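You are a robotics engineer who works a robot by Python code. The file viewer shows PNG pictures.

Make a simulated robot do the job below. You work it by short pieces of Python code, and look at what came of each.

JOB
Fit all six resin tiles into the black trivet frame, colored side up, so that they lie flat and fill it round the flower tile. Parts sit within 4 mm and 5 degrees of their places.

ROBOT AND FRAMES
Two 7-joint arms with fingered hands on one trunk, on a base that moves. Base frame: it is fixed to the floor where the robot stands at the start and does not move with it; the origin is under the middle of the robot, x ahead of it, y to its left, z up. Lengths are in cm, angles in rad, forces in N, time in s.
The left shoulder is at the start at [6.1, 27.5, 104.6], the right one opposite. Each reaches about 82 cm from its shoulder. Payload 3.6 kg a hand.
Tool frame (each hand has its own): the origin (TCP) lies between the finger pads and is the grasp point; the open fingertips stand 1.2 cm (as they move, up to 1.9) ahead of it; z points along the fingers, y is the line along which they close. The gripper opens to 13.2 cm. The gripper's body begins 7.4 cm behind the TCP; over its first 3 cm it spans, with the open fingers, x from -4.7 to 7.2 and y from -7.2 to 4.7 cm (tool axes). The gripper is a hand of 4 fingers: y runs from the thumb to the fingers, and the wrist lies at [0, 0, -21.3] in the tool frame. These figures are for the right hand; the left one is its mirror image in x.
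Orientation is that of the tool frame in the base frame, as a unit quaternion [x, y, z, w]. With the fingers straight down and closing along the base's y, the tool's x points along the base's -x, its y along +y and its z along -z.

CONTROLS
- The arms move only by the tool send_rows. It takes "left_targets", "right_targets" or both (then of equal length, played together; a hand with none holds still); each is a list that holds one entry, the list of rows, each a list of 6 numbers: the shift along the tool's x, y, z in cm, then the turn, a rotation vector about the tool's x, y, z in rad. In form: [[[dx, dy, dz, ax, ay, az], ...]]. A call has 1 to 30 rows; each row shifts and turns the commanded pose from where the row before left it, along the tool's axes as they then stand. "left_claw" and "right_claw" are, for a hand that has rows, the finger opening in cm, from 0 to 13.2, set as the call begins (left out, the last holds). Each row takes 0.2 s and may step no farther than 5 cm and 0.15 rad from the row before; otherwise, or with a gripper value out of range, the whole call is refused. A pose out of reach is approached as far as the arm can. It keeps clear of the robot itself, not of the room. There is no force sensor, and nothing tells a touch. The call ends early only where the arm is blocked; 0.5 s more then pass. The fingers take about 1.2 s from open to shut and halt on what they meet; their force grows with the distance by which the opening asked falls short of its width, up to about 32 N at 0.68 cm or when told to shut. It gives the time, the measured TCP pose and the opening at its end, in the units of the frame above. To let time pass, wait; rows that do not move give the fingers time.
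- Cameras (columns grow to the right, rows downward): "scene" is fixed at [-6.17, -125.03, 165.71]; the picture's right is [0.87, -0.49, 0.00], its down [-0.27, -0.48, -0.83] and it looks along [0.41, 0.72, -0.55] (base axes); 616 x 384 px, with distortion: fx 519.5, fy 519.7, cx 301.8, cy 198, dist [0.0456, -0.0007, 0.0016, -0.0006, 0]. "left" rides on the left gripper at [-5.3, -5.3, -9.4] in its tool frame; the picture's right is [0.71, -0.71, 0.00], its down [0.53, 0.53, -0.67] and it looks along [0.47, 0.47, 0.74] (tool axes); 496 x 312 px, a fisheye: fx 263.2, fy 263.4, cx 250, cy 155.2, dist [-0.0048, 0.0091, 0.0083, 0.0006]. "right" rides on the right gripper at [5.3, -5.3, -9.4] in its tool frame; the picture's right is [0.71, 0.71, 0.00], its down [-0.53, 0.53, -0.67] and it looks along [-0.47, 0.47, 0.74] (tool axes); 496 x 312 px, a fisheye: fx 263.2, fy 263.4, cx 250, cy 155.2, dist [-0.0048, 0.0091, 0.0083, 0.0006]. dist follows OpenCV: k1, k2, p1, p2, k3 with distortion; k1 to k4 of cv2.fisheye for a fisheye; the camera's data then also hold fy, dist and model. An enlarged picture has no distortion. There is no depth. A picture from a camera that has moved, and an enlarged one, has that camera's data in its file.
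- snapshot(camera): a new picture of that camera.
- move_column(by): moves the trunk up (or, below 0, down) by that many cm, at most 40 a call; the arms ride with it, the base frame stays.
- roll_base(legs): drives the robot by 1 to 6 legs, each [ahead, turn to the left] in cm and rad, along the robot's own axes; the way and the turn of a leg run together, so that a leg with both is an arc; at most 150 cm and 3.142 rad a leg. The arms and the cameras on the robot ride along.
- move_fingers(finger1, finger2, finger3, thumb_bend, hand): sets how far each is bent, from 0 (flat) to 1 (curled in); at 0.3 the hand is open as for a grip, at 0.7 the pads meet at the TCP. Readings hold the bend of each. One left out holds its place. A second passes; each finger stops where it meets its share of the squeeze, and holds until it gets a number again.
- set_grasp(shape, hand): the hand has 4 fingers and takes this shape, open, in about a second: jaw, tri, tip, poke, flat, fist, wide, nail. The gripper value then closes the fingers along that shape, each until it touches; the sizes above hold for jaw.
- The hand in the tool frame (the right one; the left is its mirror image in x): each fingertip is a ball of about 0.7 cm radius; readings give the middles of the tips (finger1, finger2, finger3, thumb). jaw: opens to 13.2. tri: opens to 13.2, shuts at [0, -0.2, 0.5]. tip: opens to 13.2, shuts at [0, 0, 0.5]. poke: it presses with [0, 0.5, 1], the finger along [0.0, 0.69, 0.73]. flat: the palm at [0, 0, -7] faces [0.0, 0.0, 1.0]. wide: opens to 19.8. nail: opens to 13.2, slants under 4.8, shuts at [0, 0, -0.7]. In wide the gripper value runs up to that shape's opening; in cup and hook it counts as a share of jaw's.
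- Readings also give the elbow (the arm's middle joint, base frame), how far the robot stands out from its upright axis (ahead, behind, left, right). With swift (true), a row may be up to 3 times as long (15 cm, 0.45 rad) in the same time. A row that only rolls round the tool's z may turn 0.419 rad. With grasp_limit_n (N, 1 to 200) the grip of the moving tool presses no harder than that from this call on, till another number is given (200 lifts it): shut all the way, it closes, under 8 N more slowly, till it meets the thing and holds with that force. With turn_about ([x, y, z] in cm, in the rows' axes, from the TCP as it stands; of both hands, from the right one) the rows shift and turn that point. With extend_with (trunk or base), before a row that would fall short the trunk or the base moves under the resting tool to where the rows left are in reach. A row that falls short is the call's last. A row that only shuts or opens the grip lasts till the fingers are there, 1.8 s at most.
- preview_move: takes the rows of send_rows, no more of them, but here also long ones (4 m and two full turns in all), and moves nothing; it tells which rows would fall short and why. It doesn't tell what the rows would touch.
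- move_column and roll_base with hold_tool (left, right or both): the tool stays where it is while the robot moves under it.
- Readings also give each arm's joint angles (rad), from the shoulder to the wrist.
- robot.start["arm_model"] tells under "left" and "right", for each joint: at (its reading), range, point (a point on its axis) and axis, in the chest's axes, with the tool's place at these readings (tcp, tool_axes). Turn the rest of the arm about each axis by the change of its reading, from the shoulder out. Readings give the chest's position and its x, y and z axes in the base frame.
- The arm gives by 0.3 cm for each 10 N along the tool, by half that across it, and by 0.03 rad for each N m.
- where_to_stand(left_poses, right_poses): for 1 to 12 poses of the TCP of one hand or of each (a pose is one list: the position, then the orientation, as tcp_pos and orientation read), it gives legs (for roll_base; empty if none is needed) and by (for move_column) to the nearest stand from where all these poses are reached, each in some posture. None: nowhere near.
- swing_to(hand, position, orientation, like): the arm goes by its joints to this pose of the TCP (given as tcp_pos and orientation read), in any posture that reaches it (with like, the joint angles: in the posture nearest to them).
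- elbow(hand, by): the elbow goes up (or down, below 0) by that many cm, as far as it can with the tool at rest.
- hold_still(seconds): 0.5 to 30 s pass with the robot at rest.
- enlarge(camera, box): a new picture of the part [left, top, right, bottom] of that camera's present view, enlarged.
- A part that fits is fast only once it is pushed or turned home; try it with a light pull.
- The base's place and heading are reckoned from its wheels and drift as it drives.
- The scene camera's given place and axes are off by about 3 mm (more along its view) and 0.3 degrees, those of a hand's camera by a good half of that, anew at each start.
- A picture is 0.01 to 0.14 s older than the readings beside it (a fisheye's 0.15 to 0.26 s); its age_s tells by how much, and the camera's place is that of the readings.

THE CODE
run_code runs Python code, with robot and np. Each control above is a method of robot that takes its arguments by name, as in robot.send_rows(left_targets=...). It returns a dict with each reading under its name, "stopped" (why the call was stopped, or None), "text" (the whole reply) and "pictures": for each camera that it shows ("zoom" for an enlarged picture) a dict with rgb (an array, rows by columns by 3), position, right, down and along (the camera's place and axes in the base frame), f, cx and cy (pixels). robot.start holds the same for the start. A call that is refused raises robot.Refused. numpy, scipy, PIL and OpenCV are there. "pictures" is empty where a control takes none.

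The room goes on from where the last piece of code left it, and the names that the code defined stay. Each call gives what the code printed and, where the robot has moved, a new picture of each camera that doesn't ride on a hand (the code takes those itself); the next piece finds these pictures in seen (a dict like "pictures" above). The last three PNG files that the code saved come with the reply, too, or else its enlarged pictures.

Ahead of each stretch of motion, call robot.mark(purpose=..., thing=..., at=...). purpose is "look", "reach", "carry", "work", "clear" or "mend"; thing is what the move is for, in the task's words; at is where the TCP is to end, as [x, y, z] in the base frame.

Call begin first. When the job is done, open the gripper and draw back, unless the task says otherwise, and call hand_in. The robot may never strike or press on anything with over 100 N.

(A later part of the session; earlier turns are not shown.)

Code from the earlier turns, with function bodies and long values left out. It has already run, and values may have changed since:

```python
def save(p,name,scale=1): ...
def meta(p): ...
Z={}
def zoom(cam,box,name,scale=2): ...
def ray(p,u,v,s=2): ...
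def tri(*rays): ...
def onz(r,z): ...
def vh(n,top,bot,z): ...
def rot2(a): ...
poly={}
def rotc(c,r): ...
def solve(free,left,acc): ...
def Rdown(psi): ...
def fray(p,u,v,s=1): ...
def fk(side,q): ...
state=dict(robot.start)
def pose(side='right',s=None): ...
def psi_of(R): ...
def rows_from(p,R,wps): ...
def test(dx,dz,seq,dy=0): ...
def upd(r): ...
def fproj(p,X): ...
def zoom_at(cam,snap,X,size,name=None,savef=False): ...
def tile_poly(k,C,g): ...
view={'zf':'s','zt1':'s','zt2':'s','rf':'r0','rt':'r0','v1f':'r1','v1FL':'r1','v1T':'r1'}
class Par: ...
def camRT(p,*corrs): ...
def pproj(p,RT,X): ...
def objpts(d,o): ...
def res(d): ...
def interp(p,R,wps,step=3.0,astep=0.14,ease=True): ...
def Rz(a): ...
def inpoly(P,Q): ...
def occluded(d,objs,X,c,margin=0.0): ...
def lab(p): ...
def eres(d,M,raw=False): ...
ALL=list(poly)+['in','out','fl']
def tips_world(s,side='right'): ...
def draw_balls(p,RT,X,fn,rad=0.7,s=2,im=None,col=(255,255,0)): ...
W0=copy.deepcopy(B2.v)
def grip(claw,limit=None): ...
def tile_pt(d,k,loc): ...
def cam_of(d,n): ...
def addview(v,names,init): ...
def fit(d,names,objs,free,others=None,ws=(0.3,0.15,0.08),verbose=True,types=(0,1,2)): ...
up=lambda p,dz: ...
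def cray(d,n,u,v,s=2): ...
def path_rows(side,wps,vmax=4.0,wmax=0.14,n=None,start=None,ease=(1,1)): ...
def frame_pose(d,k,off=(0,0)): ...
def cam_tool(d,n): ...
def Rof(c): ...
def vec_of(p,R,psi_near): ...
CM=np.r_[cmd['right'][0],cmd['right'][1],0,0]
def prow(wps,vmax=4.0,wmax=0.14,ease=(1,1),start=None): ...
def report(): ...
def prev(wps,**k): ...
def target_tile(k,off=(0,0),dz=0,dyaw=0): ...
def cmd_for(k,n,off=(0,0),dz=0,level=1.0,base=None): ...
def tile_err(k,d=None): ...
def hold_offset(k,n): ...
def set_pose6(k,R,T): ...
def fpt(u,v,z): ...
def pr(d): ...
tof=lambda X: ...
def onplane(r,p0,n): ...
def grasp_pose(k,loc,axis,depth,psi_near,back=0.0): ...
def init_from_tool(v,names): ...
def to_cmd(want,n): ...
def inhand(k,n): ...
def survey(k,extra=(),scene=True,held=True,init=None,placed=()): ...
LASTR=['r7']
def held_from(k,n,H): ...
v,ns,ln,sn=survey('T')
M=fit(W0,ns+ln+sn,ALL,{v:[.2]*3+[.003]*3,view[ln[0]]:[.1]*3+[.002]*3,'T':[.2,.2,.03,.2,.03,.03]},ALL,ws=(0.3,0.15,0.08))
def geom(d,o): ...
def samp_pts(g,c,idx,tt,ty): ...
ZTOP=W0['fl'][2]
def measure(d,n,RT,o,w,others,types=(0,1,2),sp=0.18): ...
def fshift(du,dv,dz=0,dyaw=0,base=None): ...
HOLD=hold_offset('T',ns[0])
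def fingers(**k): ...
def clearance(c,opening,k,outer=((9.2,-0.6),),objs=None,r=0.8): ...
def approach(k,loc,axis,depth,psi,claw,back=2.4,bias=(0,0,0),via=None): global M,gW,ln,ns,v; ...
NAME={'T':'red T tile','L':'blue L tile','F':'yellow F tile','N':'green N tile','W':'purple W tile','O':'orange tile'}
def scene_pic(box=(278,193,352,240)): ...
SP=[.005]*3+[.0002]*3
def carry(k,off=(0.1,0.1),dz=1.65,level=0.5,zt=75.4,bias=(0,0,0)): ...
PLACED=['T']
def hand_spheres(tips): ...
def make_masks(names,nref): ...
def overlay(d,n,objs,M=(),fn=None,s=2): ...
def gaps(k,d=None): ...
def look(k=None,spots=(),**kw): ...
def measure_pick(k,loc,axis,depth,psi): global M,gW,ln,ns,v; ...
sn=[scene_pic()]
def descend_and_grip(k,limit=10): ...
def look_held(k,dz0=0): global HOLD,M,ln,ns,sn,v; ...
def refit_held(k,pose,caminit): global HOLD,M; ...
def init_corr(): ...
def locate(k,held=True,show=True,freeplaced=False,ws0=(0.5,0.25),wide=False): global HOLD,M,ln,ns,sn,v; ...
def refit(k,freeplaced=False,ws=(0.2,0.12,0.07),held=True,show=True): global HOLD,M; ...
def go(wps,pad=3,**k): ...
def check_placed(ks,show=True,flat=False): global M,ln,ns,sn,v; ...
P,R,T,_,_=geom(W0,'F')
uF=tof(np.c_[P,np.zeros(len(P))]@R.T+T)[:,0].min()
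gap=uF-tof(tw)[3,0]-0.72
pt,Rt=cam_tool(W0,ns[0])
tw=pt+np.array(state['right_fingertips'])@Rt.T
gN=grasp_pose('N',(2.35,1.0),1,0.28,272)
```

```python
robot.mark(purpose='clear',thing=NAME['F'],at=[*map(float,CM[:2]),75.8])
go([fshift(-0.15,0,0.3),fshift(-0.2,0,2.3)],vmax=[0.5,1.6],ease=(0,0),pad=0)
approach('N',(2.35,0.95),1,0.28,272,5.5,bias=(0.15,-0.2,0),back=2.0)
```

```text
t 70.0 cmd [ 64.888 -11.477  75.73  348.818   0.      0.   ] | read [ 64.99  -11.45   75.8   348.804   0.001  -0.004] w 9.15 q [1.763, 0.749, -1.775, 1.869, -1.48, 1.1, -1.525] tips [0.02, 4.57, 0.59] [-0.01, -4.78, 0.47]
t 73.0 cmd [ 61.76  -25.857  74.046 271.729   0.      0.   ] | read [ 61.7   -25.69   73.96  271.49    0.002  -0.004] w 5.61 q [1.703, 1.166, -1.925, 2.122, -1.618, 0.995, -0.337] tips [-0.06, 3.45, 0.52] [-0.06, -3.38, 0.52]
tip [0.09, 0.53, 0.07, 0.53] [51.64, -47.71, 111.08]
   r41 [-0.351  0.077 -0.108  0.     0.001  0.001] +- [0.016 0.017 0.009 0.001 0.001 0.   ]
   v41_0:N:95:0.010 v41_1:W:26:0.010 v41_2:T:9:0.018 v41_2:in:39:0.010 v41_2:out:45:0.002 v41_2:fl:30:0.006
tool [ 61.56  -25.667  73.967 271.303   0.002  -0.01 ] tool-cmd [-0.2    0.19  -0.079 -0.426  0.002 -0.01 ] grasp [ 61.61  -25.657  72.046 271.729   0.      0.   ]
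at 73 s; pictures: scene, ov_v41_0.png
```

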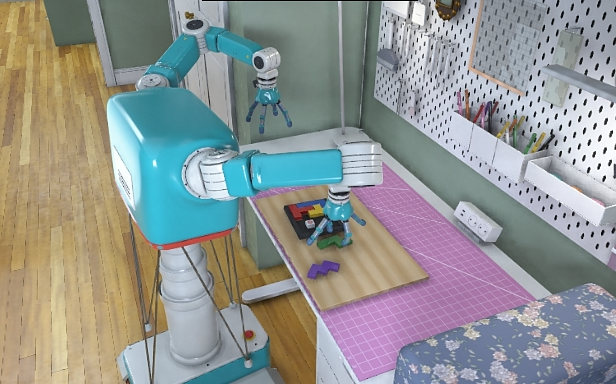

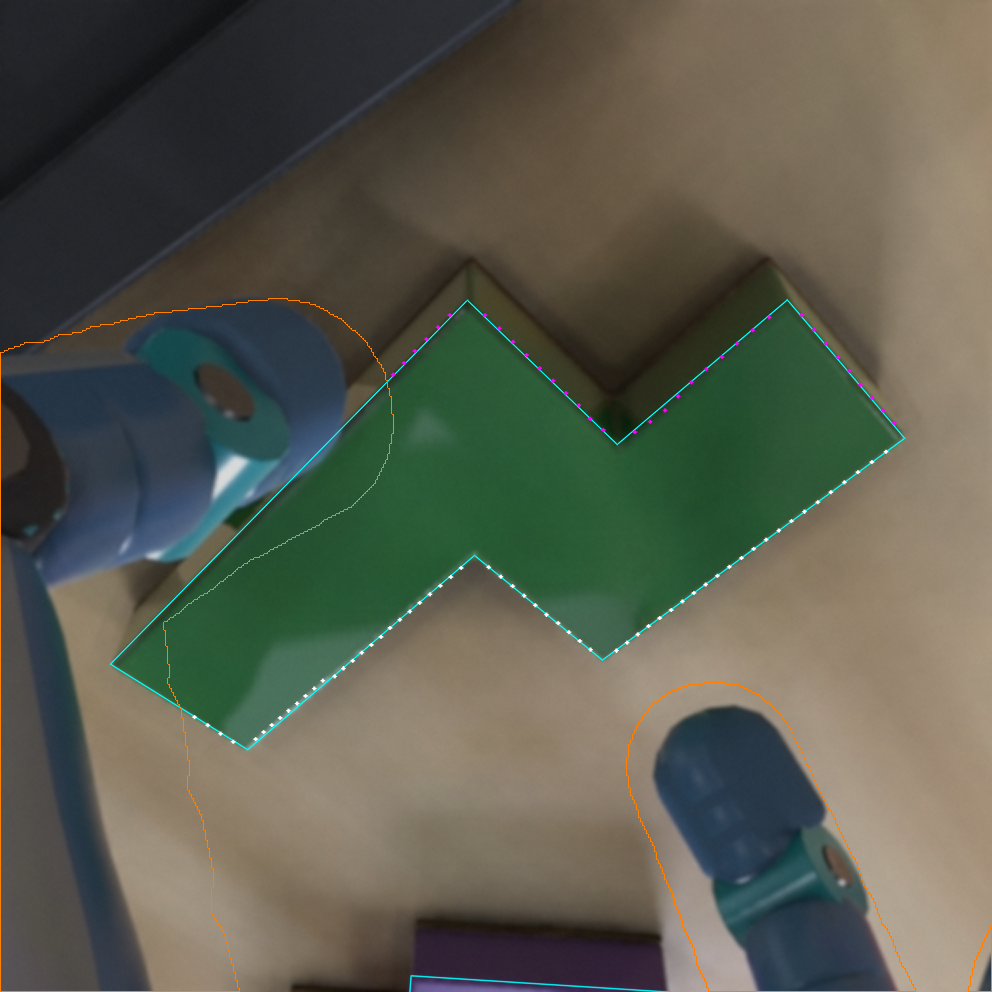

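```python
def descend(k,loc,axis,depth,psi):
    g=to_cmd(gW,ns[0]); g[4:]=0; g1=g.copy(); g1[2]+=1.3
    go([g1,g],vmax=1.0); measure_pick(k,loc,axis,depth,psi); inhand(k,ns[0])
descend('N',(2.35,0.95),1,0.28,272)
```

```text
t 74.5 cmd [ 61.81  -25.847  72.126 272.155   0.      0.   ] | read [ 61.72  -25.9    72.1   272.062  -0.      0.004] w 5.61 q [1.663, 1.14, -1.937, 2.103, -1.674, 0.97, -0.321] tips [-0.06, 3.45, 0.52] [-0.06, -3.38, 0.52]
   r42 [-0.499 -0.033 -0.193 -0.003  0.003 -0.001] +- [0.026 0.023 0.018 0.002 0.002 0.001]
   v42_0:N:93:0.014 v42_1:in:30:0.006 v42_1:out:35:0.005 v42_1:fl:32:0.006
tool [ 61.635 -25.744  72.069 271.951  -0.004  -0.004] tool-cmd [-0.174  0.103 -0.057 -0.203 -0.004 -0.004] grasp [ 61.61  -25.657  72.046 271.729   0.      0.   ]
tcp in tile (cells) [2.359 0.914] ball depth 0.2572914682120069 normal in tool [-0.004  0.004 -1.   ] yaw 0.22288932484923407
at 75 s; pictures: scene, ov_v42_0.png
```

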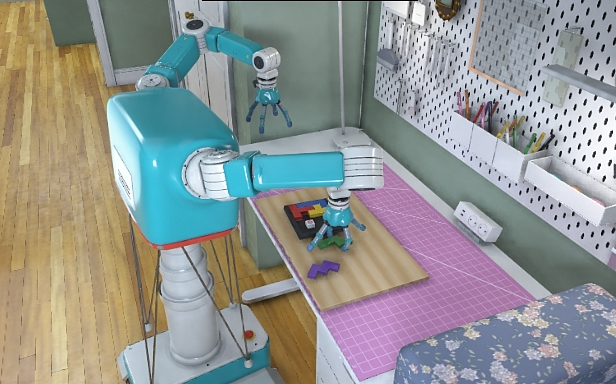

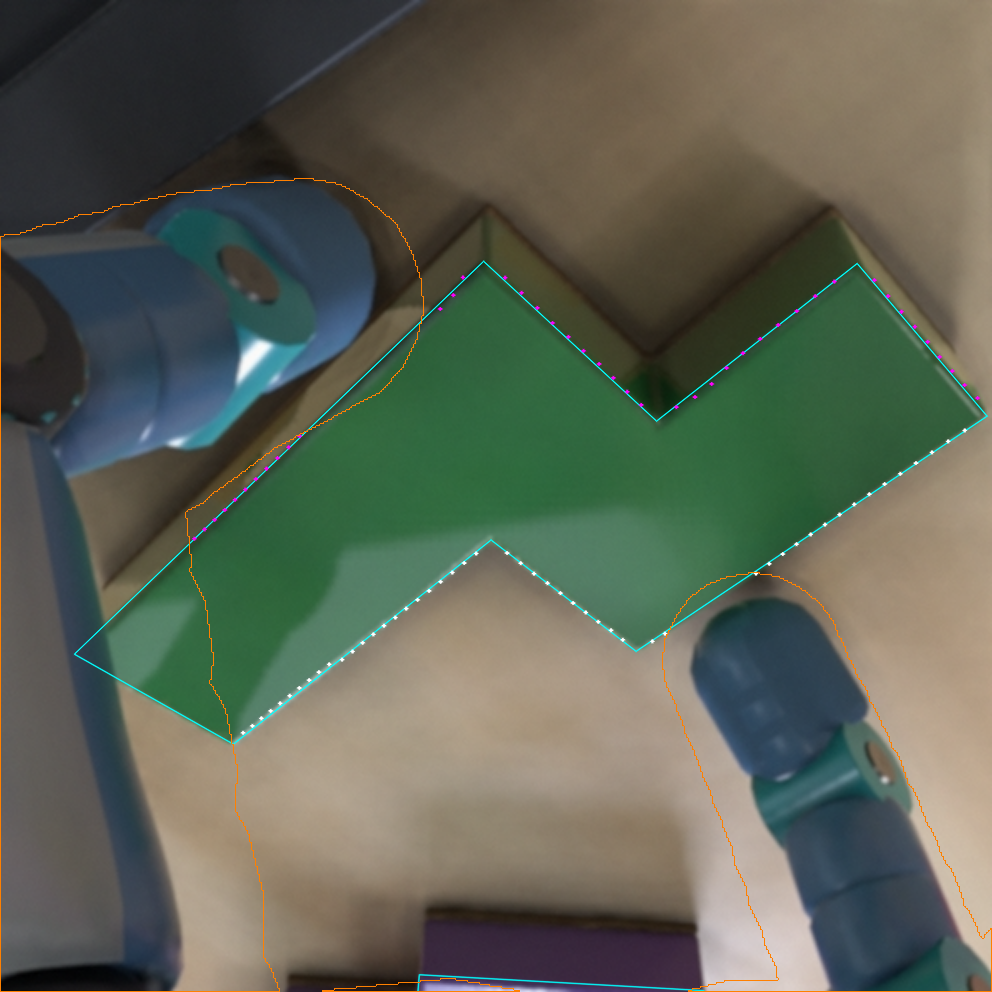

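```python
grip(0,10); print(state['right_bend'],state['right_fingertips'])
fingers(finger1=0.0,finger3=0.0)
robot.mark(purpose='carry',thing=NAME['N'],at=[58.0,-13.0,73.5])
go([fshift(0,0,1.0)],vmax=0.6,pad=2)
def look_held(k,dz0=0,shift=(0,0)):
    global v,ns,ln,M,HOLD,sn
    S=robot.snapshot(camera='right')['pictures']['right']; spots=[(CM[:3]+[0,0,-0.2],230)]; cs=[fproj(S,CM[:3])[0]]
    for o in ALL:
        P,R,T,_,_=geom(W0,o); X=T+R@np.r_[P.mean(0),0]; q=fproj(S,X)[0]
        if 0<q[0]<496 and 0<q[1]<250 and all(np.abs(q-c).max()>55 for c in cs): spots.append((X,130)); cs.append(q)
    pv=LASTR[0]; v,ns,ln=look(k,spots); W0[v]=W0[pv].copy(); LASTR[0]=v
    if len(W0[k])==3: W0[k]=np.r_[W0[k],W0['zt'][0],0,0]
    W0[k][3]+=dz0; W0[k][:2]+=shift; make_masks(ns,ns[0])
    P,R,T,_,_=geom(W0,k); q=pproj(robot.start['pictures']['scene'],camRT(robot.start['pictures']['scene']),T+R@np.r_[P.mean(0),0])[0]
    sn=[scene_pic([int(q[0]-35),int(q[1]-24),int(q[0]+35),int(q[1]+20)])]
    M=fit(W0,ns,[o for o in ALL if o!=k],{v:[.08]*3+[.001]*3},ALL,ws=(0.25,0.15),verbose=False); make_masks(ns+ln+sn,ns[0])
    M=fit(W0,ns+ln+sn,[k],{k:[.3,.3,.03,.1,.01,.01]},ALL,ws=(0.4,0.25),verbose=False)
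    M=fit(W0,ns+ln+sn,ALL,{v:[.1]*3+[.002]*3,sn[0]:SP,view[ln[0]]:[.04]*3+[.0008]*3,k:[.2,.2,.03,.2,.03,.03]},ALL,ws=(0.2,0.12,0.08),verbose=False)
    print(W0[v],W0[k]); inhand(k,ns[0]); HOLD=hold_offset(k,ns[0]); overlay(W0,ns[0],ALL,M); overlay(W0,sn[0],ALL,M)
look_held('N',1.0,(0,-0.15))
```

```text
t 75.6 cmd [ 61.81  -25.847  72.126 272.155   0.      0.   ] | read [ 61.74  -25.91   72.11  272.062  -0.      0.004] w 4.4 q [1.663, 1.14, -1.937, 2.103, -1.674, 0.97, -0.321] tips [-0.02, 2.78, 0.51] [-0.07, -2.72, 0.45]
[0.09, 0.57, 0.1, 0.57] [[9.32, -0.05, -0.63], [-0.02, 2.78, 0.51], [-9.06, -0.04, -0.52], [-0.07, -2.72, 0.45]]
t 76.6 w 8.21 bend [0.08, 0.57, 0.14, 0.57] tips [[9.32, -0.05, -0.63], [-0.02, 2.78, 0.51], [-8.76, -0.01, -0.11], [-0.07, -2.72, 0.45]] fingers
t 77.9 cmd [ 61.81  -25.847  73.126 272.155   0.      0.   ] | read [ 61.68  -25.86   73.11  271.948  -0.      0.004] w 8.27 q [1.682, 1.155, -1.925, 2.114, -1.649, 0.988, -0.332] tips [-0.02, 2.78, 0.51] [-0.07, -2.72, 0.45]
[-0.344  0.036 -0.267 -0.001  0.001 -0.002] [ 56.068 -28.242   0.019  72.876  -0.004  -0.011]
tcp in tile (cells) [2.372 1.001] ball depth 0.2441802105356768 normal in tool [-0.013 -0.002 -1.   ] yaw 0.7378327993442753
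at 78 s; pictures: scene, ov_v43_0.png, ov_s44.png
```

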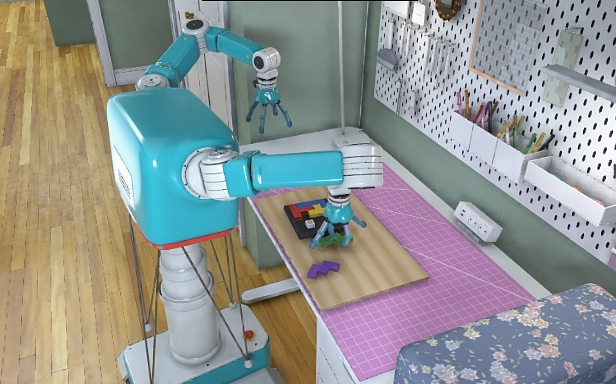

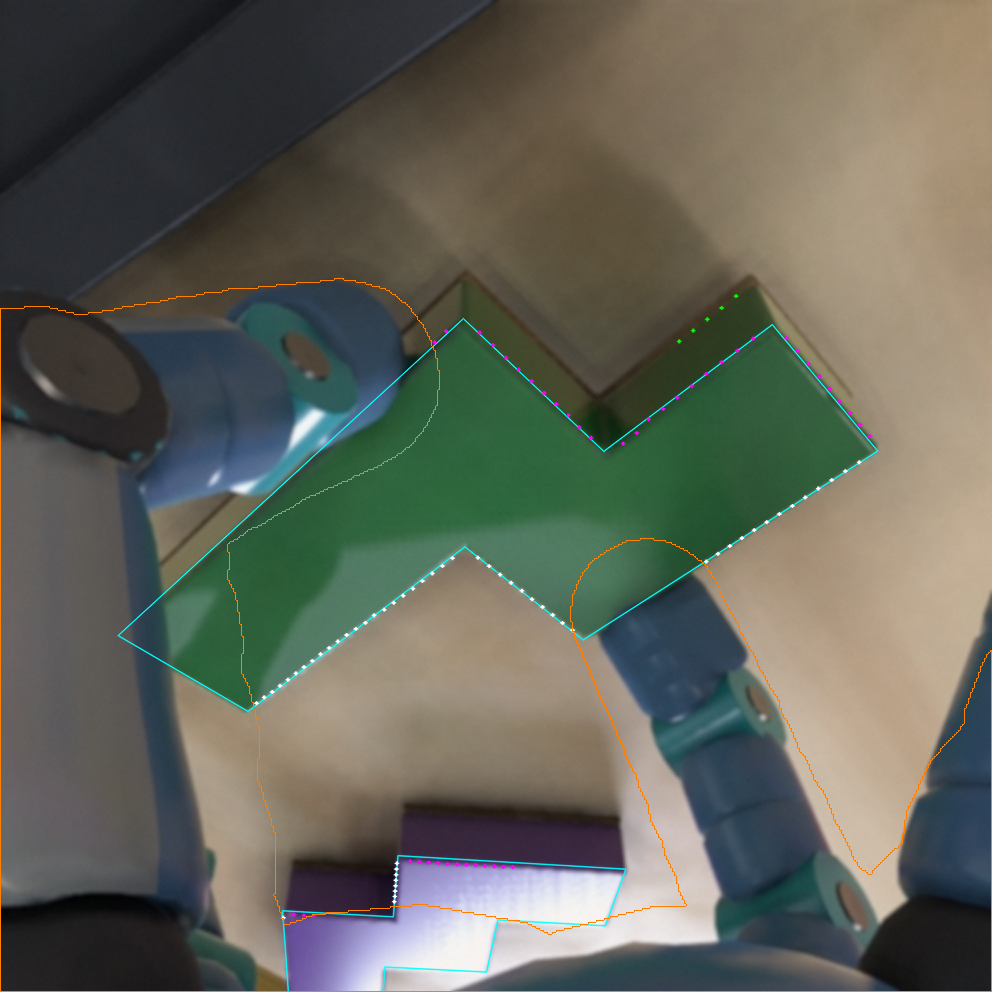

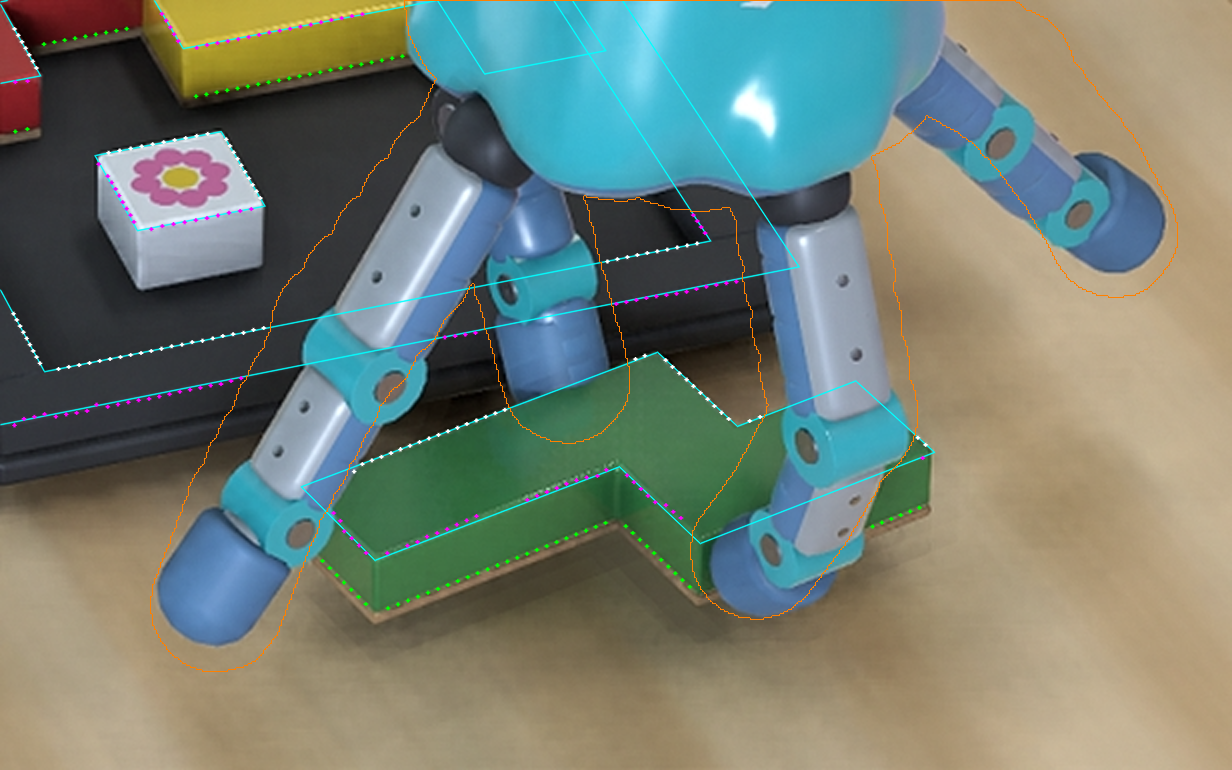

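```python
def carry(k,off=(0.1,0.1),dz=1.65,level=0.5,zt=75.4,bias=(0,0,0),lift=1.6):
    c1=cmd_for(k,ns[0],off=off,dz=dz,level=level); c1[:3]+=bias; print('hover',c1)
    w1=CM.copy(); w1[2]+=lift
    w2=CM+(c1-CM)*0.06; w2[2]=zt
    w3=CM+(c1-CM)*0.94; w3[2]=zt
    wps=[w1,w2,w3,c1]; vm=[1.2,1.6,2.5,1.0]
    rows,_=prow(wps,vmax=vm,wmax=0.11); t=robot.preview_move(right_targets=[rows])['text']; assert 'every row is in reach' in t,t
    robot.mark(purpose='carry',thing=NAME[k],at=[*map(float,c1[:2]),73.5])
    go(wps,vmax=vm,wmax=0.11); print(len(rows),state['right_bend'],state['right_fingertips'],state['right_elbow'])
carry('N',off=(-0.05,0.04),dz=1.65,level=1.0,bias=(-0.04,-0.08,-0.03),lift=1.0)
TOFF=np.array([-0.12,0.18,0.05]); init_corr(); locate('N',ws0=(0.5,0.3),wide=True,freeplaced=True); print(vec_of(*cam_tool(W0,ns[0]),CM[3])-CM)
```

```text
hover [ 57.807 -13.001  74.777 349.651   0.004  -0.011]
t 81.8 cmd [ 57.807 -13.001  74.777 349.651   0.004  -0.011] | read [ 57.8   -12.99   74.74  349.611   0.009  -0.014] w 8.36 q [1.777, 0.805, -1.815, 2.147, -1.607, 1.072, -1.293] tips [-0.02, 2.78, 0.51] [-0.07, -2.72, 0.45]
16 [0.07, 0.57, 0.13, 0.57] [[9.47, -0.01, -0.72], [-0.02, 2.78, 0.51], [-8.76, -0.01, -0.11], [-0.07, -2.72, 0.45]] [57.49, -37.92, 110.57]
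cam [ 0.     0.014 -0.284  0.003  0.    -0.   ] left [ 0.016 -0.031 -0.   ]
v45_0:N:26:0.007 v45_0:T:14:0.009 v45_0:F:23:0.006 v45_0:in:17:0.030 v45_1:in:1:0.001 v45_2:N:4:0.011 v45_2:F:24:0.008 v45_3:T:29:0.005 v45_3:F:4:0.015 v45_4:N:22:0.004 v45_4:T:47:0.010 v45_4:F:30:0.007 v45_5:T:37:0.007 v45_5:in:5:0.039 v45_6:T:6:0.028 v45_6:in:25:0.011 l45_0:N:27:0.036 l45_0:T:68:0.008 l45_0:L:18:0.014 l45_0:F:56:0.008 l45_0:in:52:0.012 s46:N:37:0.014 s46:T:14:0.018 s46:L:40:0.007 s46:F:36:0.008 s46:in:85:0.004
tcp in tile (cells) [2.368 0.994] ball depth 0.27775716052136706 normal in tool [-0.015 -0.005 -1.   ] yaw 0.23632738558638522
N: du -0.084 dv 0.063 dz 1.642 (1.63..1.66) yaw 0.66 deg tilt [-0.181  0.06 ]
T: du -0.073 dv 0.090 dz 0.012 (0.01..0.01) yaw -0.13 deg tilt [-0.001 -0.007]
L: du -0.021 dv 0.063 dz 0.012 (0.01..0.01) yaw -0.18 deg tilt [-0.     0.001]
F: du 0.076 dv 0.108 dz 0.013 (0.01..0.01) yaw 0.23 deg tilt [-0.005 -0.005]
gaps N {'wall': {'W': 0.01, 'S': 0.152}, 'T': {'N': 0.106, 'W': 0.048}, 'L': {}, 'F': {'E': 0.301}, 'fl': {'E': 0.136, 'S': 0.164}}
[-0.08   0.219  0.02  -0.143  0.002 -0.008]
at 82 s; pictures: scene, ov_v45_0.png, ov_l45_0.png, ov_s46.png
```

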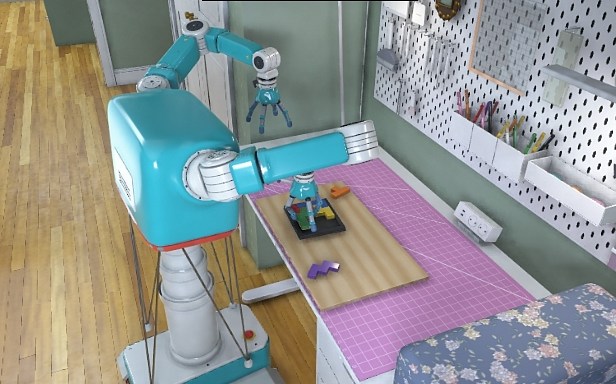

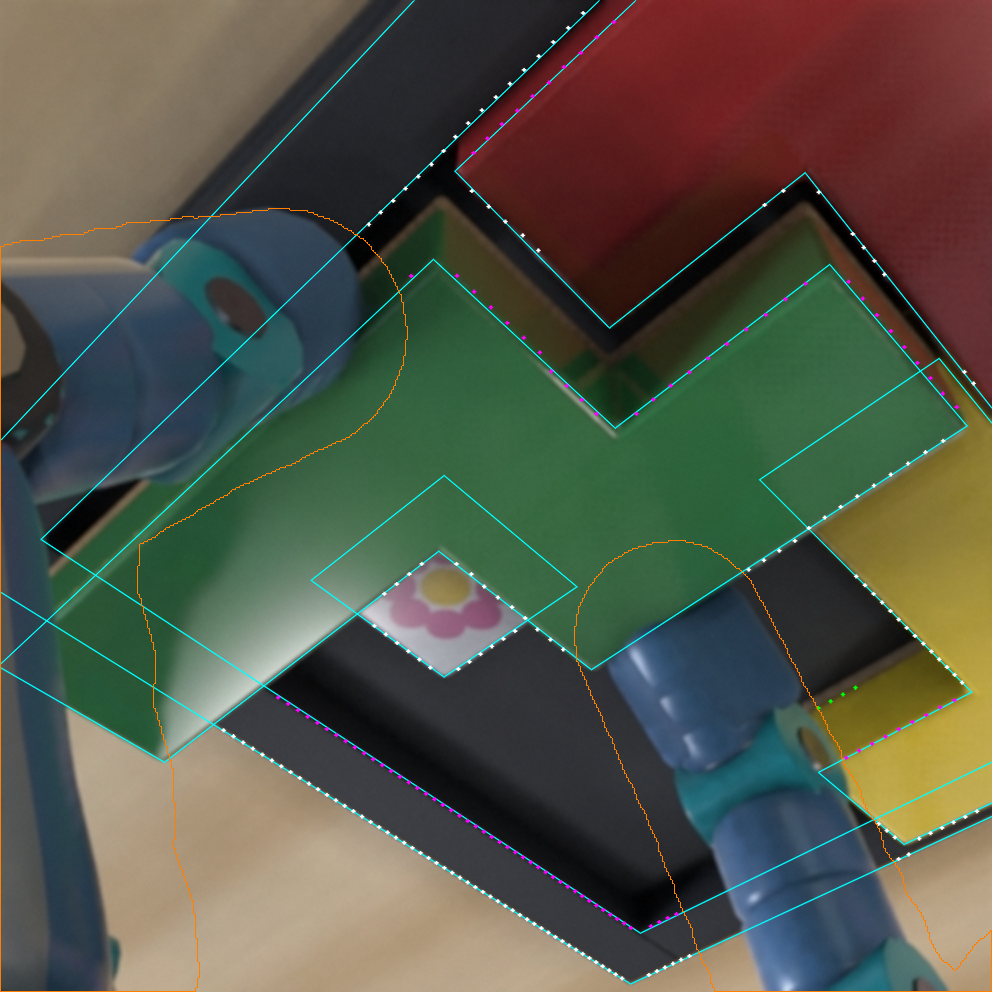

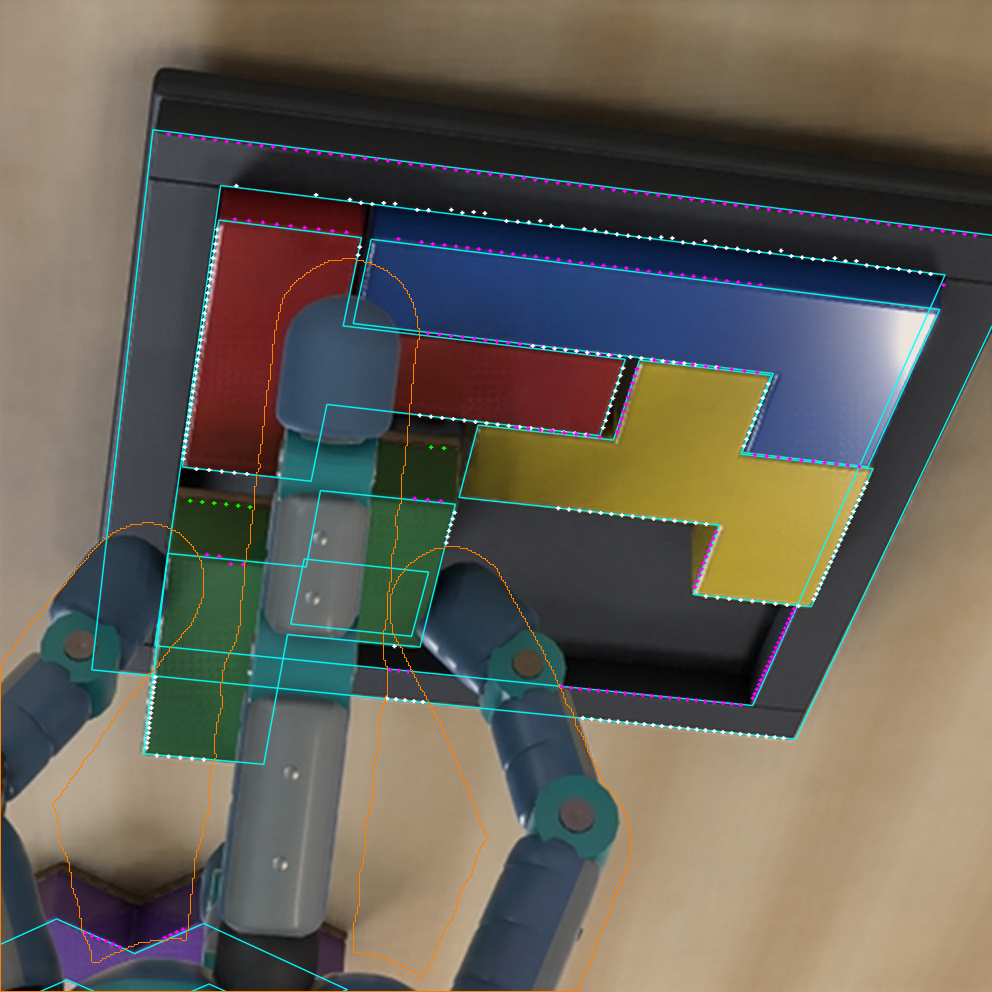

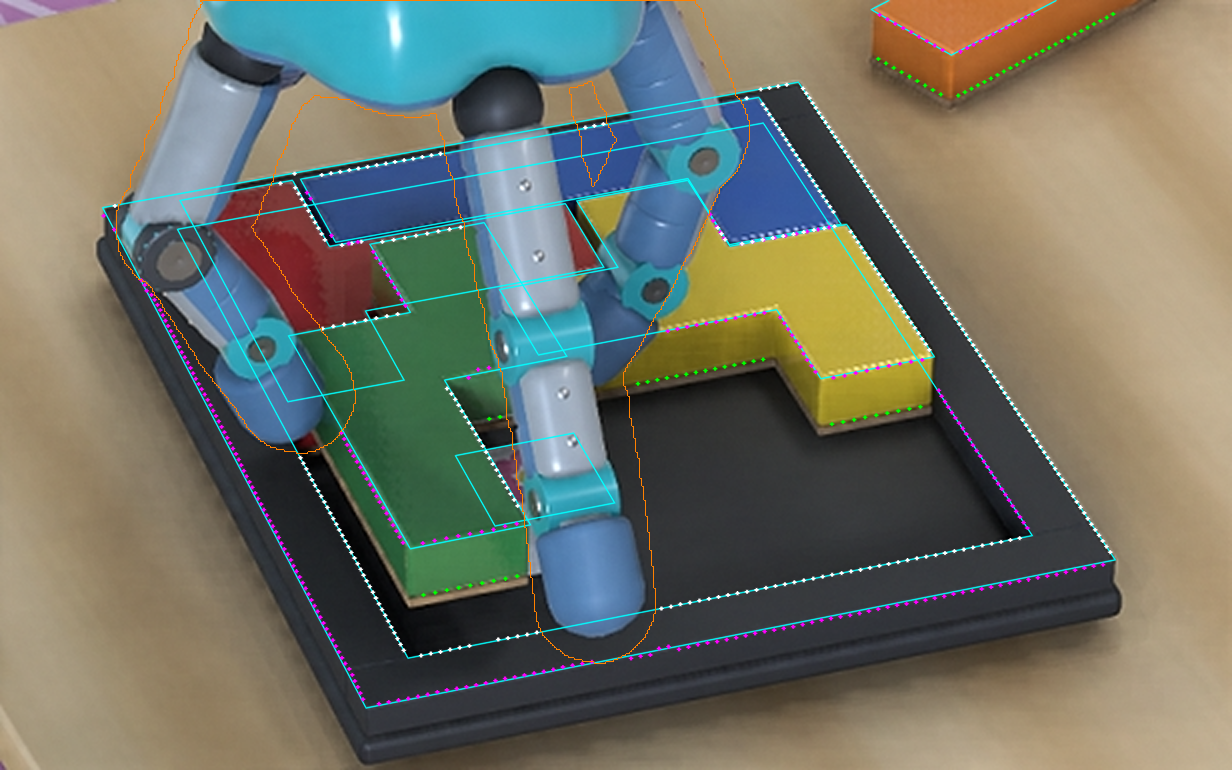

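```python
def more_views(k,extra=()):
    """6x zooms along the tile's outline from the right, left and scene cameras"""
    global ns,ln,sn
    i=v[1:]; S=Z['snap'+i]; P,R,T,_,_=geom(W0,k); X=np.c_[P,np.zeros(len(P))]@R.T+T; cs=[]
    for j,x in enumerate(list(X)+list(extra)):
        q=fproj(S,x)[0]
        if 0<q[0]<496 and 0<q[1]<260 and all(np.abs(q-c).max()>45 for c in cs):
            n=f'v{i}_z{j}'; zoom_at('right',S,x,95,n); view[n]=v; ns.append(n); cs.append(q)
    SL=robot.snapshot(camera='left')['pictures']['left']; n=f'l{i}_z'; zoom_at('left',SL,X.mean(0),64,n); view[n]=view[ln[0]]; ln.append(n)
def edge_report(k):
    for m,e in zip(M,eres(W0,M,True)):
        if m['o']==k: print(m['n'],[(int(i),int(t),int(((m['I']==i)&(m['ty']==t)).sum()),round(float(np.median(e[(m['I']==i)&(m['ty']==t)])),3)) for t in(0,2) for i in np.unique(m['I'][m['ty']==t])])
more_views('N',[fpt(3.6,3.6,72.9),fpt(0,0,72.3),fpt(5,0,72.3)]); refit('N',True,ws=(0.12,0.07),show=False); gaps('N'); edge_report('N'); print(poly['N'])
overlay(W0,ln[1],ALL,M); overlay(W0,[n for n in ns if '_z' in n][0],ALL,M); overlay(W0,[n for n in ns if '_z' in n][1],ALL,M)
```

```text
cam [ 0.001  0.012 -0.284  0.003  0.     0.   ] left [ 0.033 -0.051 -0.027]
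v45_0:N:26:0.009 v45_0:T:14:0.011 v45_0:F:23:0.007 v45_0:in:17:0.032 v45_1:in:1:0.000 v45_2:N:5:0.012 v45_2:F:24:0.006 v45_3:T:29:0.005 v45_3:F:4:0.015 v45_4:N:21:0.005 v45_4:T:47:0.009 v45_4:F:30:0.006 v45_5:T:37:0.006 v45_5:in:5:0.039 v45_6:T:6:0.027 v45_6:in:25:0.011 v45_z2:N:13:0.002 v45_z4:N:13:0.003 v45_z4:T:37:0.005 v45_z4:F:12:0.007 v45_z7:T:7:0.025 v45_z7:in:19:0.001 l45_0:N:28:0.011 l45_0:T:68:0.006 l45_0:L:18:0.008 l45_0:F:56:0.009 l45_0:in:52:0.015 l45_z:N:28:0.014 l45_z:T:63:0.008 l45_z:L:10:0.012 l45_z:F:8:0.008 s46:N:37:0.027 s46:T:15:0.020 s46:L:40:0.008 s46:F:36:0.006 s46:in:86:0.004
tcp in tile (cells) [2.37  0.999] ball depth 0.27305944325815334 normal in tool [-0.015 -0.004 -1.   ] yaw 0.08632700915340763
N: du -0.070 dv 0.057 dz 1.636 (1.62..1.66) yaw 0.80 deg tilt [-0.167  0.12 ]
T: du -0.073 dv 0.091 dz 0.013 (0.01..0.01) yaw -0.17 deg tilt [-0.001 -0.021]
L: du -0.021 dv 0.054 dz 0.013 (0.01..0.01) yaw -0.22 deg tilt [-0.001  0.003]
F: du 0.072 dv 0.110 dz 0.013 (0.01..0.01) yaw 0.20 deg tilt [-0.01  -0.009]
gaps N {'wall': {'W': 0.018, 'S': 0.141}, 'T': {'N': 0.105, 'W': 0.051}, 'L': {}, 'F': {'E': 0.289}, 'fl': {'E': 0.116, 'S': 0.159}}
v45_0 [(1, 0, 4, 0.01), (2, 0, 9, -0.001), (3, 0, 13, 0.007)]
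v45_2 [(2, 0, 5, -0.012)]
v45_4 [(2, 0, 8, -0.002), (3, 0, 13, 0.004), (5, 2, 1, 0.02)]
v45_6 []
v45_z2 [(1, 0, 4, 0.001), (2, 0, 9, -0.002)]
v45_z4 [(3, 0, 13, 0.001)]
v45_z7 [(5, 2, 1, 0.017)]
l45_0 [(0, 0, 5, -0.002), (2, 0, 1, -0.032), (3, 0, 6, -0.0), (7, 0, 16, 0.013), (4, 2, 2, 0.006), (6, 2, 6, -0.006)]
l45_z [(0, 0, 5, -0.008), (2, 0, 1, -0.035), (3, 0, 7, -0.013), (7, 0, 15, 0.015), (4, 2, 3, 0.016), (6, 2, 6, 0.001)]
s46 [(1, 0, 21, 0.035), (4, 0, 8, -0.003), (6, 0, 8, -0.021), (0, 2, 9, -0.001), (2, 2, 2, 0.004)]
[[0 2]
 [0 1]
 [2 1]
 [2 0]
 [4 0]
 [4 1]
 [3 1]
 [3 2]]
at 82 s; pictures: ov_l45_z.png, ov_v45_z0.png, ov_v45_z2.png
```

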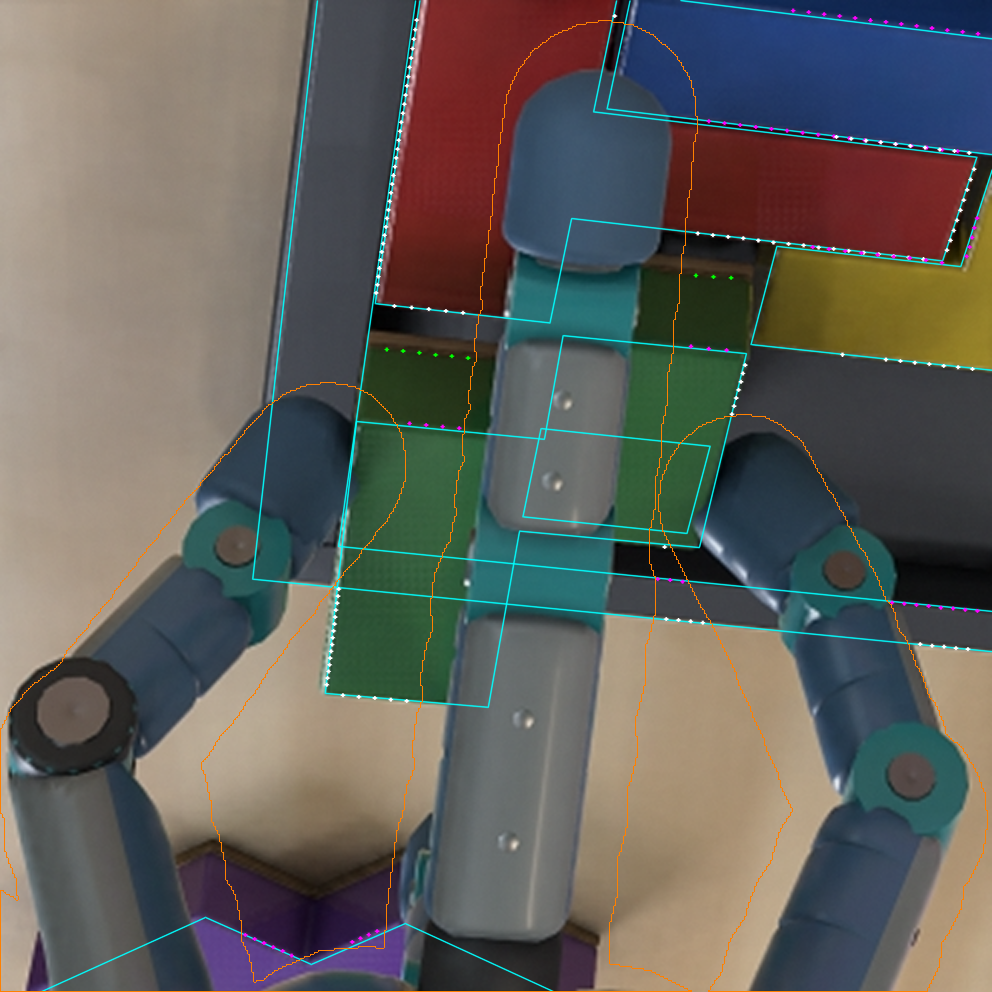

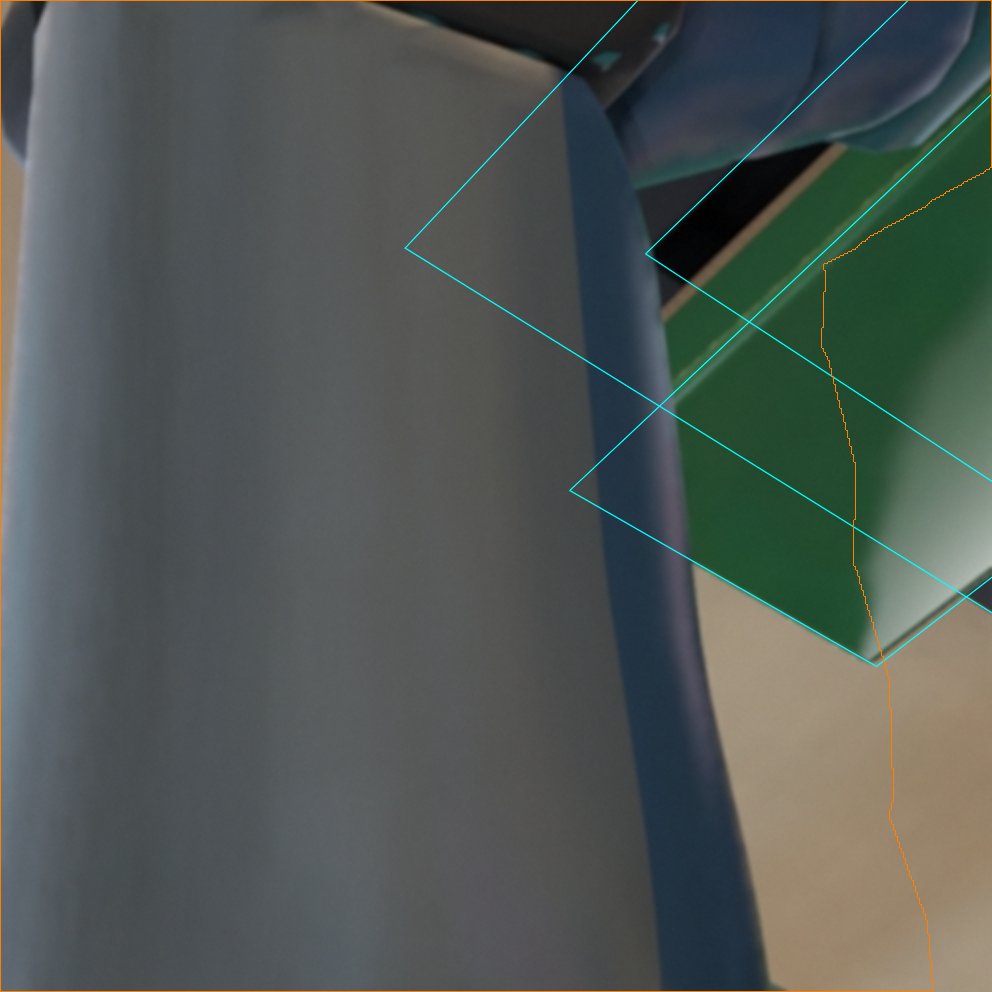

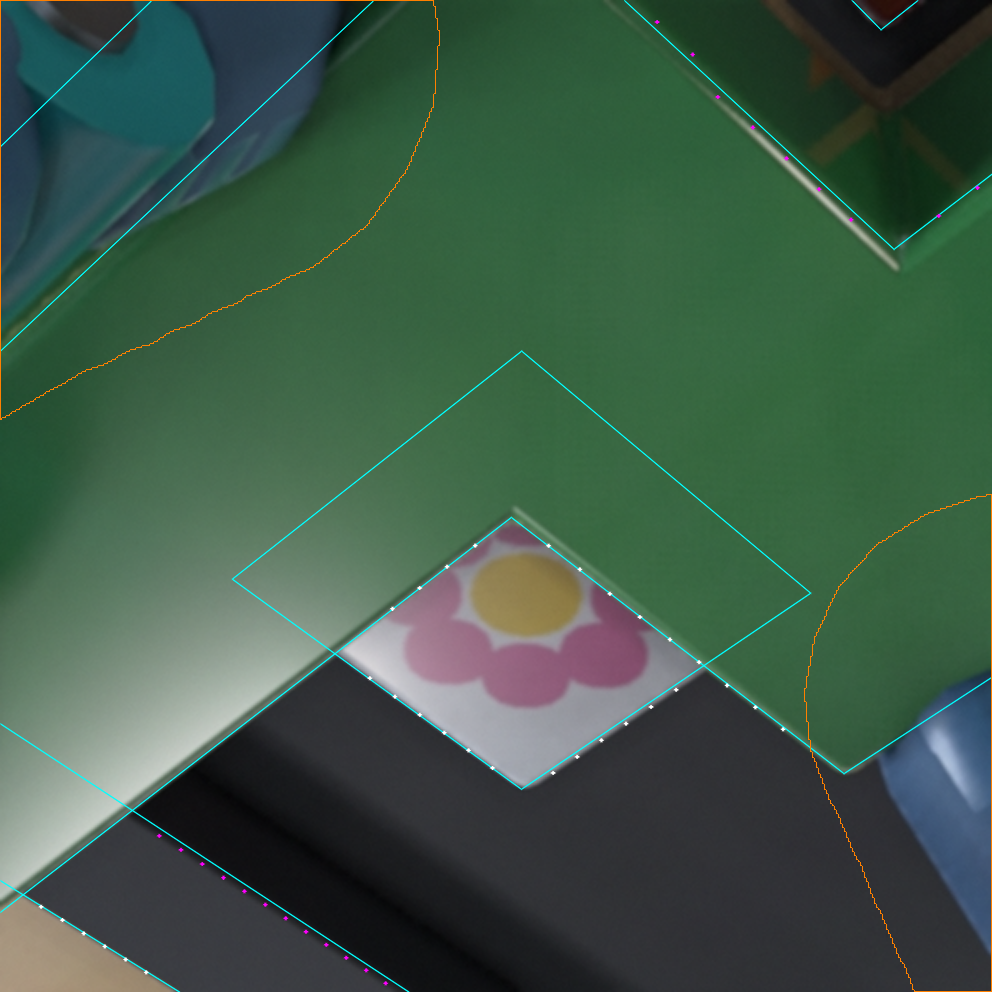

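```python
_measure2=measure
def measure(d,n,RT,o,w,others,types=(0,1,2),sp=0.18):
    m=_measure2(d,n,RT,o,w,others,types,sp)
    if m:
        X,e,nn=samp_pts(geom(d,o),RT[1],m['I'],m['T'],m['ty']); vv=RT[1]-X; fr=(nn*vv).sum(1)/np.linalg.norm(vv,axis=1)
        gr=(m['ty']==0)&(fr>-0.12); m['sig']=np.where(gr,np.hypot(0.35,m['ppc']*0.05),m['sig'])
    return m
refit('N',True,ws=(0.1,0.07),show=False); gaps('N'); edge_report('N')
```

```text
cam [-0.002  0.018 -0.282  0.003  0.     0.001] left [ 0.018 -0.045 -0.027]
v45_0:N:26:0.009 v45_0:T:14:0.009 v45_0:F:23:0.008 v45_0:in:17:0.031 v45_1:in:1:0.001 v45_2:N:4:0.007 v45_2:F:24:0.007 v45_3:T:29:0.002 v45_3:F:4:0.014 v45_4:N:22:0.005 v45_4:T:47:0.007 v45_4:F:30:0.006 v45_5:T:36:0.005 v45_5:in:5:0.034 v45_6:T:6:0.025 v45_6:in:25:0.009 v45_z2:N:13:0.003 v45_z4:N:13:0.001 v45_z4:T:37:0.004 v45_z4:F:12:0.006 v45_z7:T:6:0.020 v45_z7:in:19:0.001 l45_0:N:29:0.058 l45_0:T:68:0.008 l45_0:L:18:0.008 l45_0:F:56:0.005 l45_0:in:52:0.012 l45_z:N:29:0.063 l45_z:T:63:0.012 l45_z:L:10:0.013 l45_z:F:8:0.007 s46:N:38:0.008 s46:T:15:0.027 s46:L:40:0.008 s46:F:36:0.008 s46:in:86:0.003
tcp in tile (cells) [2.365 0.991] ball depth 0.2852355814567714 normal in tool [-0.013 -0.006 -1.   ] yaw 0.34645331449408445
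N: du -0.094 dv 0.067 dz 1.650 (1.63..1.68) yaw 0.52 deg tilt [-0.294 -0.011]
T: du -0.064 dv 0.090 dz 0.013 (0.01..0.02) yaw -0.18 deg tilt [-0.003 -0.028]
L: du -0.022 dv 0.054 dz 0.013 (0.01..0.01) yaw -0.23 deg tilt [-0.001  0.004]
F: du 0.074 dv 0.105 dz 0.014 (0.01..0.02) yaw 0.19 deg tilt [-0.014 -0.013]
gaps N {'wall': {'W': 0.007, 'S': 0.158}, 'T': {'N': 0.109, 'W': 0.042}, 'L': {}, 'F': {'E': 0.301}, 'fl': {'E': 0.151, 'S': 0.165}}
v45_0 [(1, 0, 4, -0.005), (2, 0, 9, 0.002), (3, 0, 13, 0.007)]
v45_2 [(2, 0, 4, -0.007)]
v45_4 [(2, 0, 9, -0.001), (3, 0, 13, 0.003), (5, 2, 1, 0.026)]
v45_6 []
v45_z2 [(1, 0, 4, -0.015), (2, 0, 9, -0.001)]
v45_z4 [(3, 0, 13, 0.0)]
v45_z7 [(5, 2, 1, 0.022)]
l45_0 [(0, 0, 6, 0.002), (2, 0, 1, -0.017), (3, 0, 7, -0.012), (7, 0, 15, 0.064), (4, 2, 2, -0.0), (6, 2, 6, 0.004)]
l45_z [(0, 0, 6, -0.003), (2, 0, 1, -0.021), (3, 0, 7, -0.024), (7, 0, 15, 0.068), (4, 2, 3, 0.01), (6, 2, 6, 0.011)]
s46 [(1, 0, 22, 0.011), (4, 0, 8, 0.002), (6, 0, 8, -0.009), (0, 2, 9, -0.024), (2, 2, 2, -0.008)]
at 82 s; pictures: none, as the robot has not moved
```

```python
c1=cmd_for('N',ns[0],off=(-0.045,0.04),dz=1.48,level=0); c2=cmd_for('N',ns[0],off=(-0.045,0.04),dz=1.1,level=0); c3=cmd_for('N',ns[0],off=(-0.01,0.04),dz=0.8,level=0); print(c3-CM)
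go([c1,c2,c3],vmax=[0.15,0.25,0.25])
locate('N',freeplaced=True,ws0=(0.25,0.15)); edge_report('N'); print(vec_of(*cam_tool(W0,ns[0]),CM[3])-CM)
```

```text
[ 0.083 -0.042 -0.85  -0.521  0.    -0.   ]
t 83.7 cmd [ 57.89  -13.043  73.927 349.13    0.004  -0.011] | read [ 57.86  -13.06   73.88  349.127   0.007  -0.015] w 8.36 q [1.758, 0.794, -1.824, 2.135, -1.628, 1.063, -1.281] tips [-0.02, 2.78, 0.51] [-0.07, -2.72, 0.45]
cam [ 0.045 -0.045 -0.27   0.003 -0.001  0.002] left [-0.024 -0.035 -0.032]
v47_0:N:26:0.007 v47_0:T:24:0.005 v47_0:F:17:0.007 v47_0:in:16:0.031 v47_2:F:20:0.005 v47_3:T:26:0.004 v47_3:F:1:0.006 v47_4:N:21:0.004 v47_4:T:42:0.007 v47_4:F:24:0.004 v47_5:N:12:0.008 v47_6:T:34:0.004 v47_6:in:6:0.011 v47_7:T:12:0.003 v47_7:in:22:0.010 l47_0:N:12:0.004 l47_0:T:30:0.006 l47_0:L:35:0.010 l47_0:F:60:0.003 l47_0:in:49:0.008 s48:N:38:0.003 s48:T:28:0.016 s48:L:39:0.004 s48:F:36:0.006 s48:in:80:0.003
tcp in tile (cells) [2.361 0.988] ball depth 0.2967439189136042 normal in tool [-0.014 -0.003 -1.   ] yaw 0.3404895462420683
N: du 0.002 dv 0.092 dz 0.776 (0.74..0.81) yaw -0.10 deg tilt [-0.218  0.301]
T: du -0.075 dv 0.084 dz 0.013 (0.01..0.02) yaw -0.29 deg tilt [-0.005 -0.031]
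L: du -0.024 dv 0.055 dz 0.014 (0.01..0.01) yaw -0.09 deg tilt [-0.001  0.006]
F: du 0.069 dv 0.102 dz 0.014 (0.01..0.02) yaw 0.20 deg tilt [-0.016 -0.015]
gaps N {'wall': {'W': 0.106, 'S': 0.204}, 'T': {'N': 0.1, 'W': 0.193}, 'L': {}, 'F': {'E': 0.172}, 'fl': {'E': 0.087, 'S': 0.184}}
v47_0 [(1, 0, 4, -0.01), (2, 0, 9, 0.005), (3, 0, 13, 0.006)]
v47_4 [(2, 0, 8, 0.002), (3, 0, 13, 0.002)]
v47_5 [(1, 0, 3, -0.01), (2, 0, 9, -0.002)]
v47_7 []
l47_0 [(0, 0, 6, -0.003), (3, 0, 6, -0.009)]
s48 [(1, 0, 22, 0.004), (4, 0, 8, -0.003), (6, 0, 8, -0.0), (0, 2, 9, -0.031)]
[-0.053  0.247 -0.017 -0.274  0.004 -0.007]
at 84 s; pictures: scene, ov_v47_0.png, ov_l47_0.png, ov_s48.png
```

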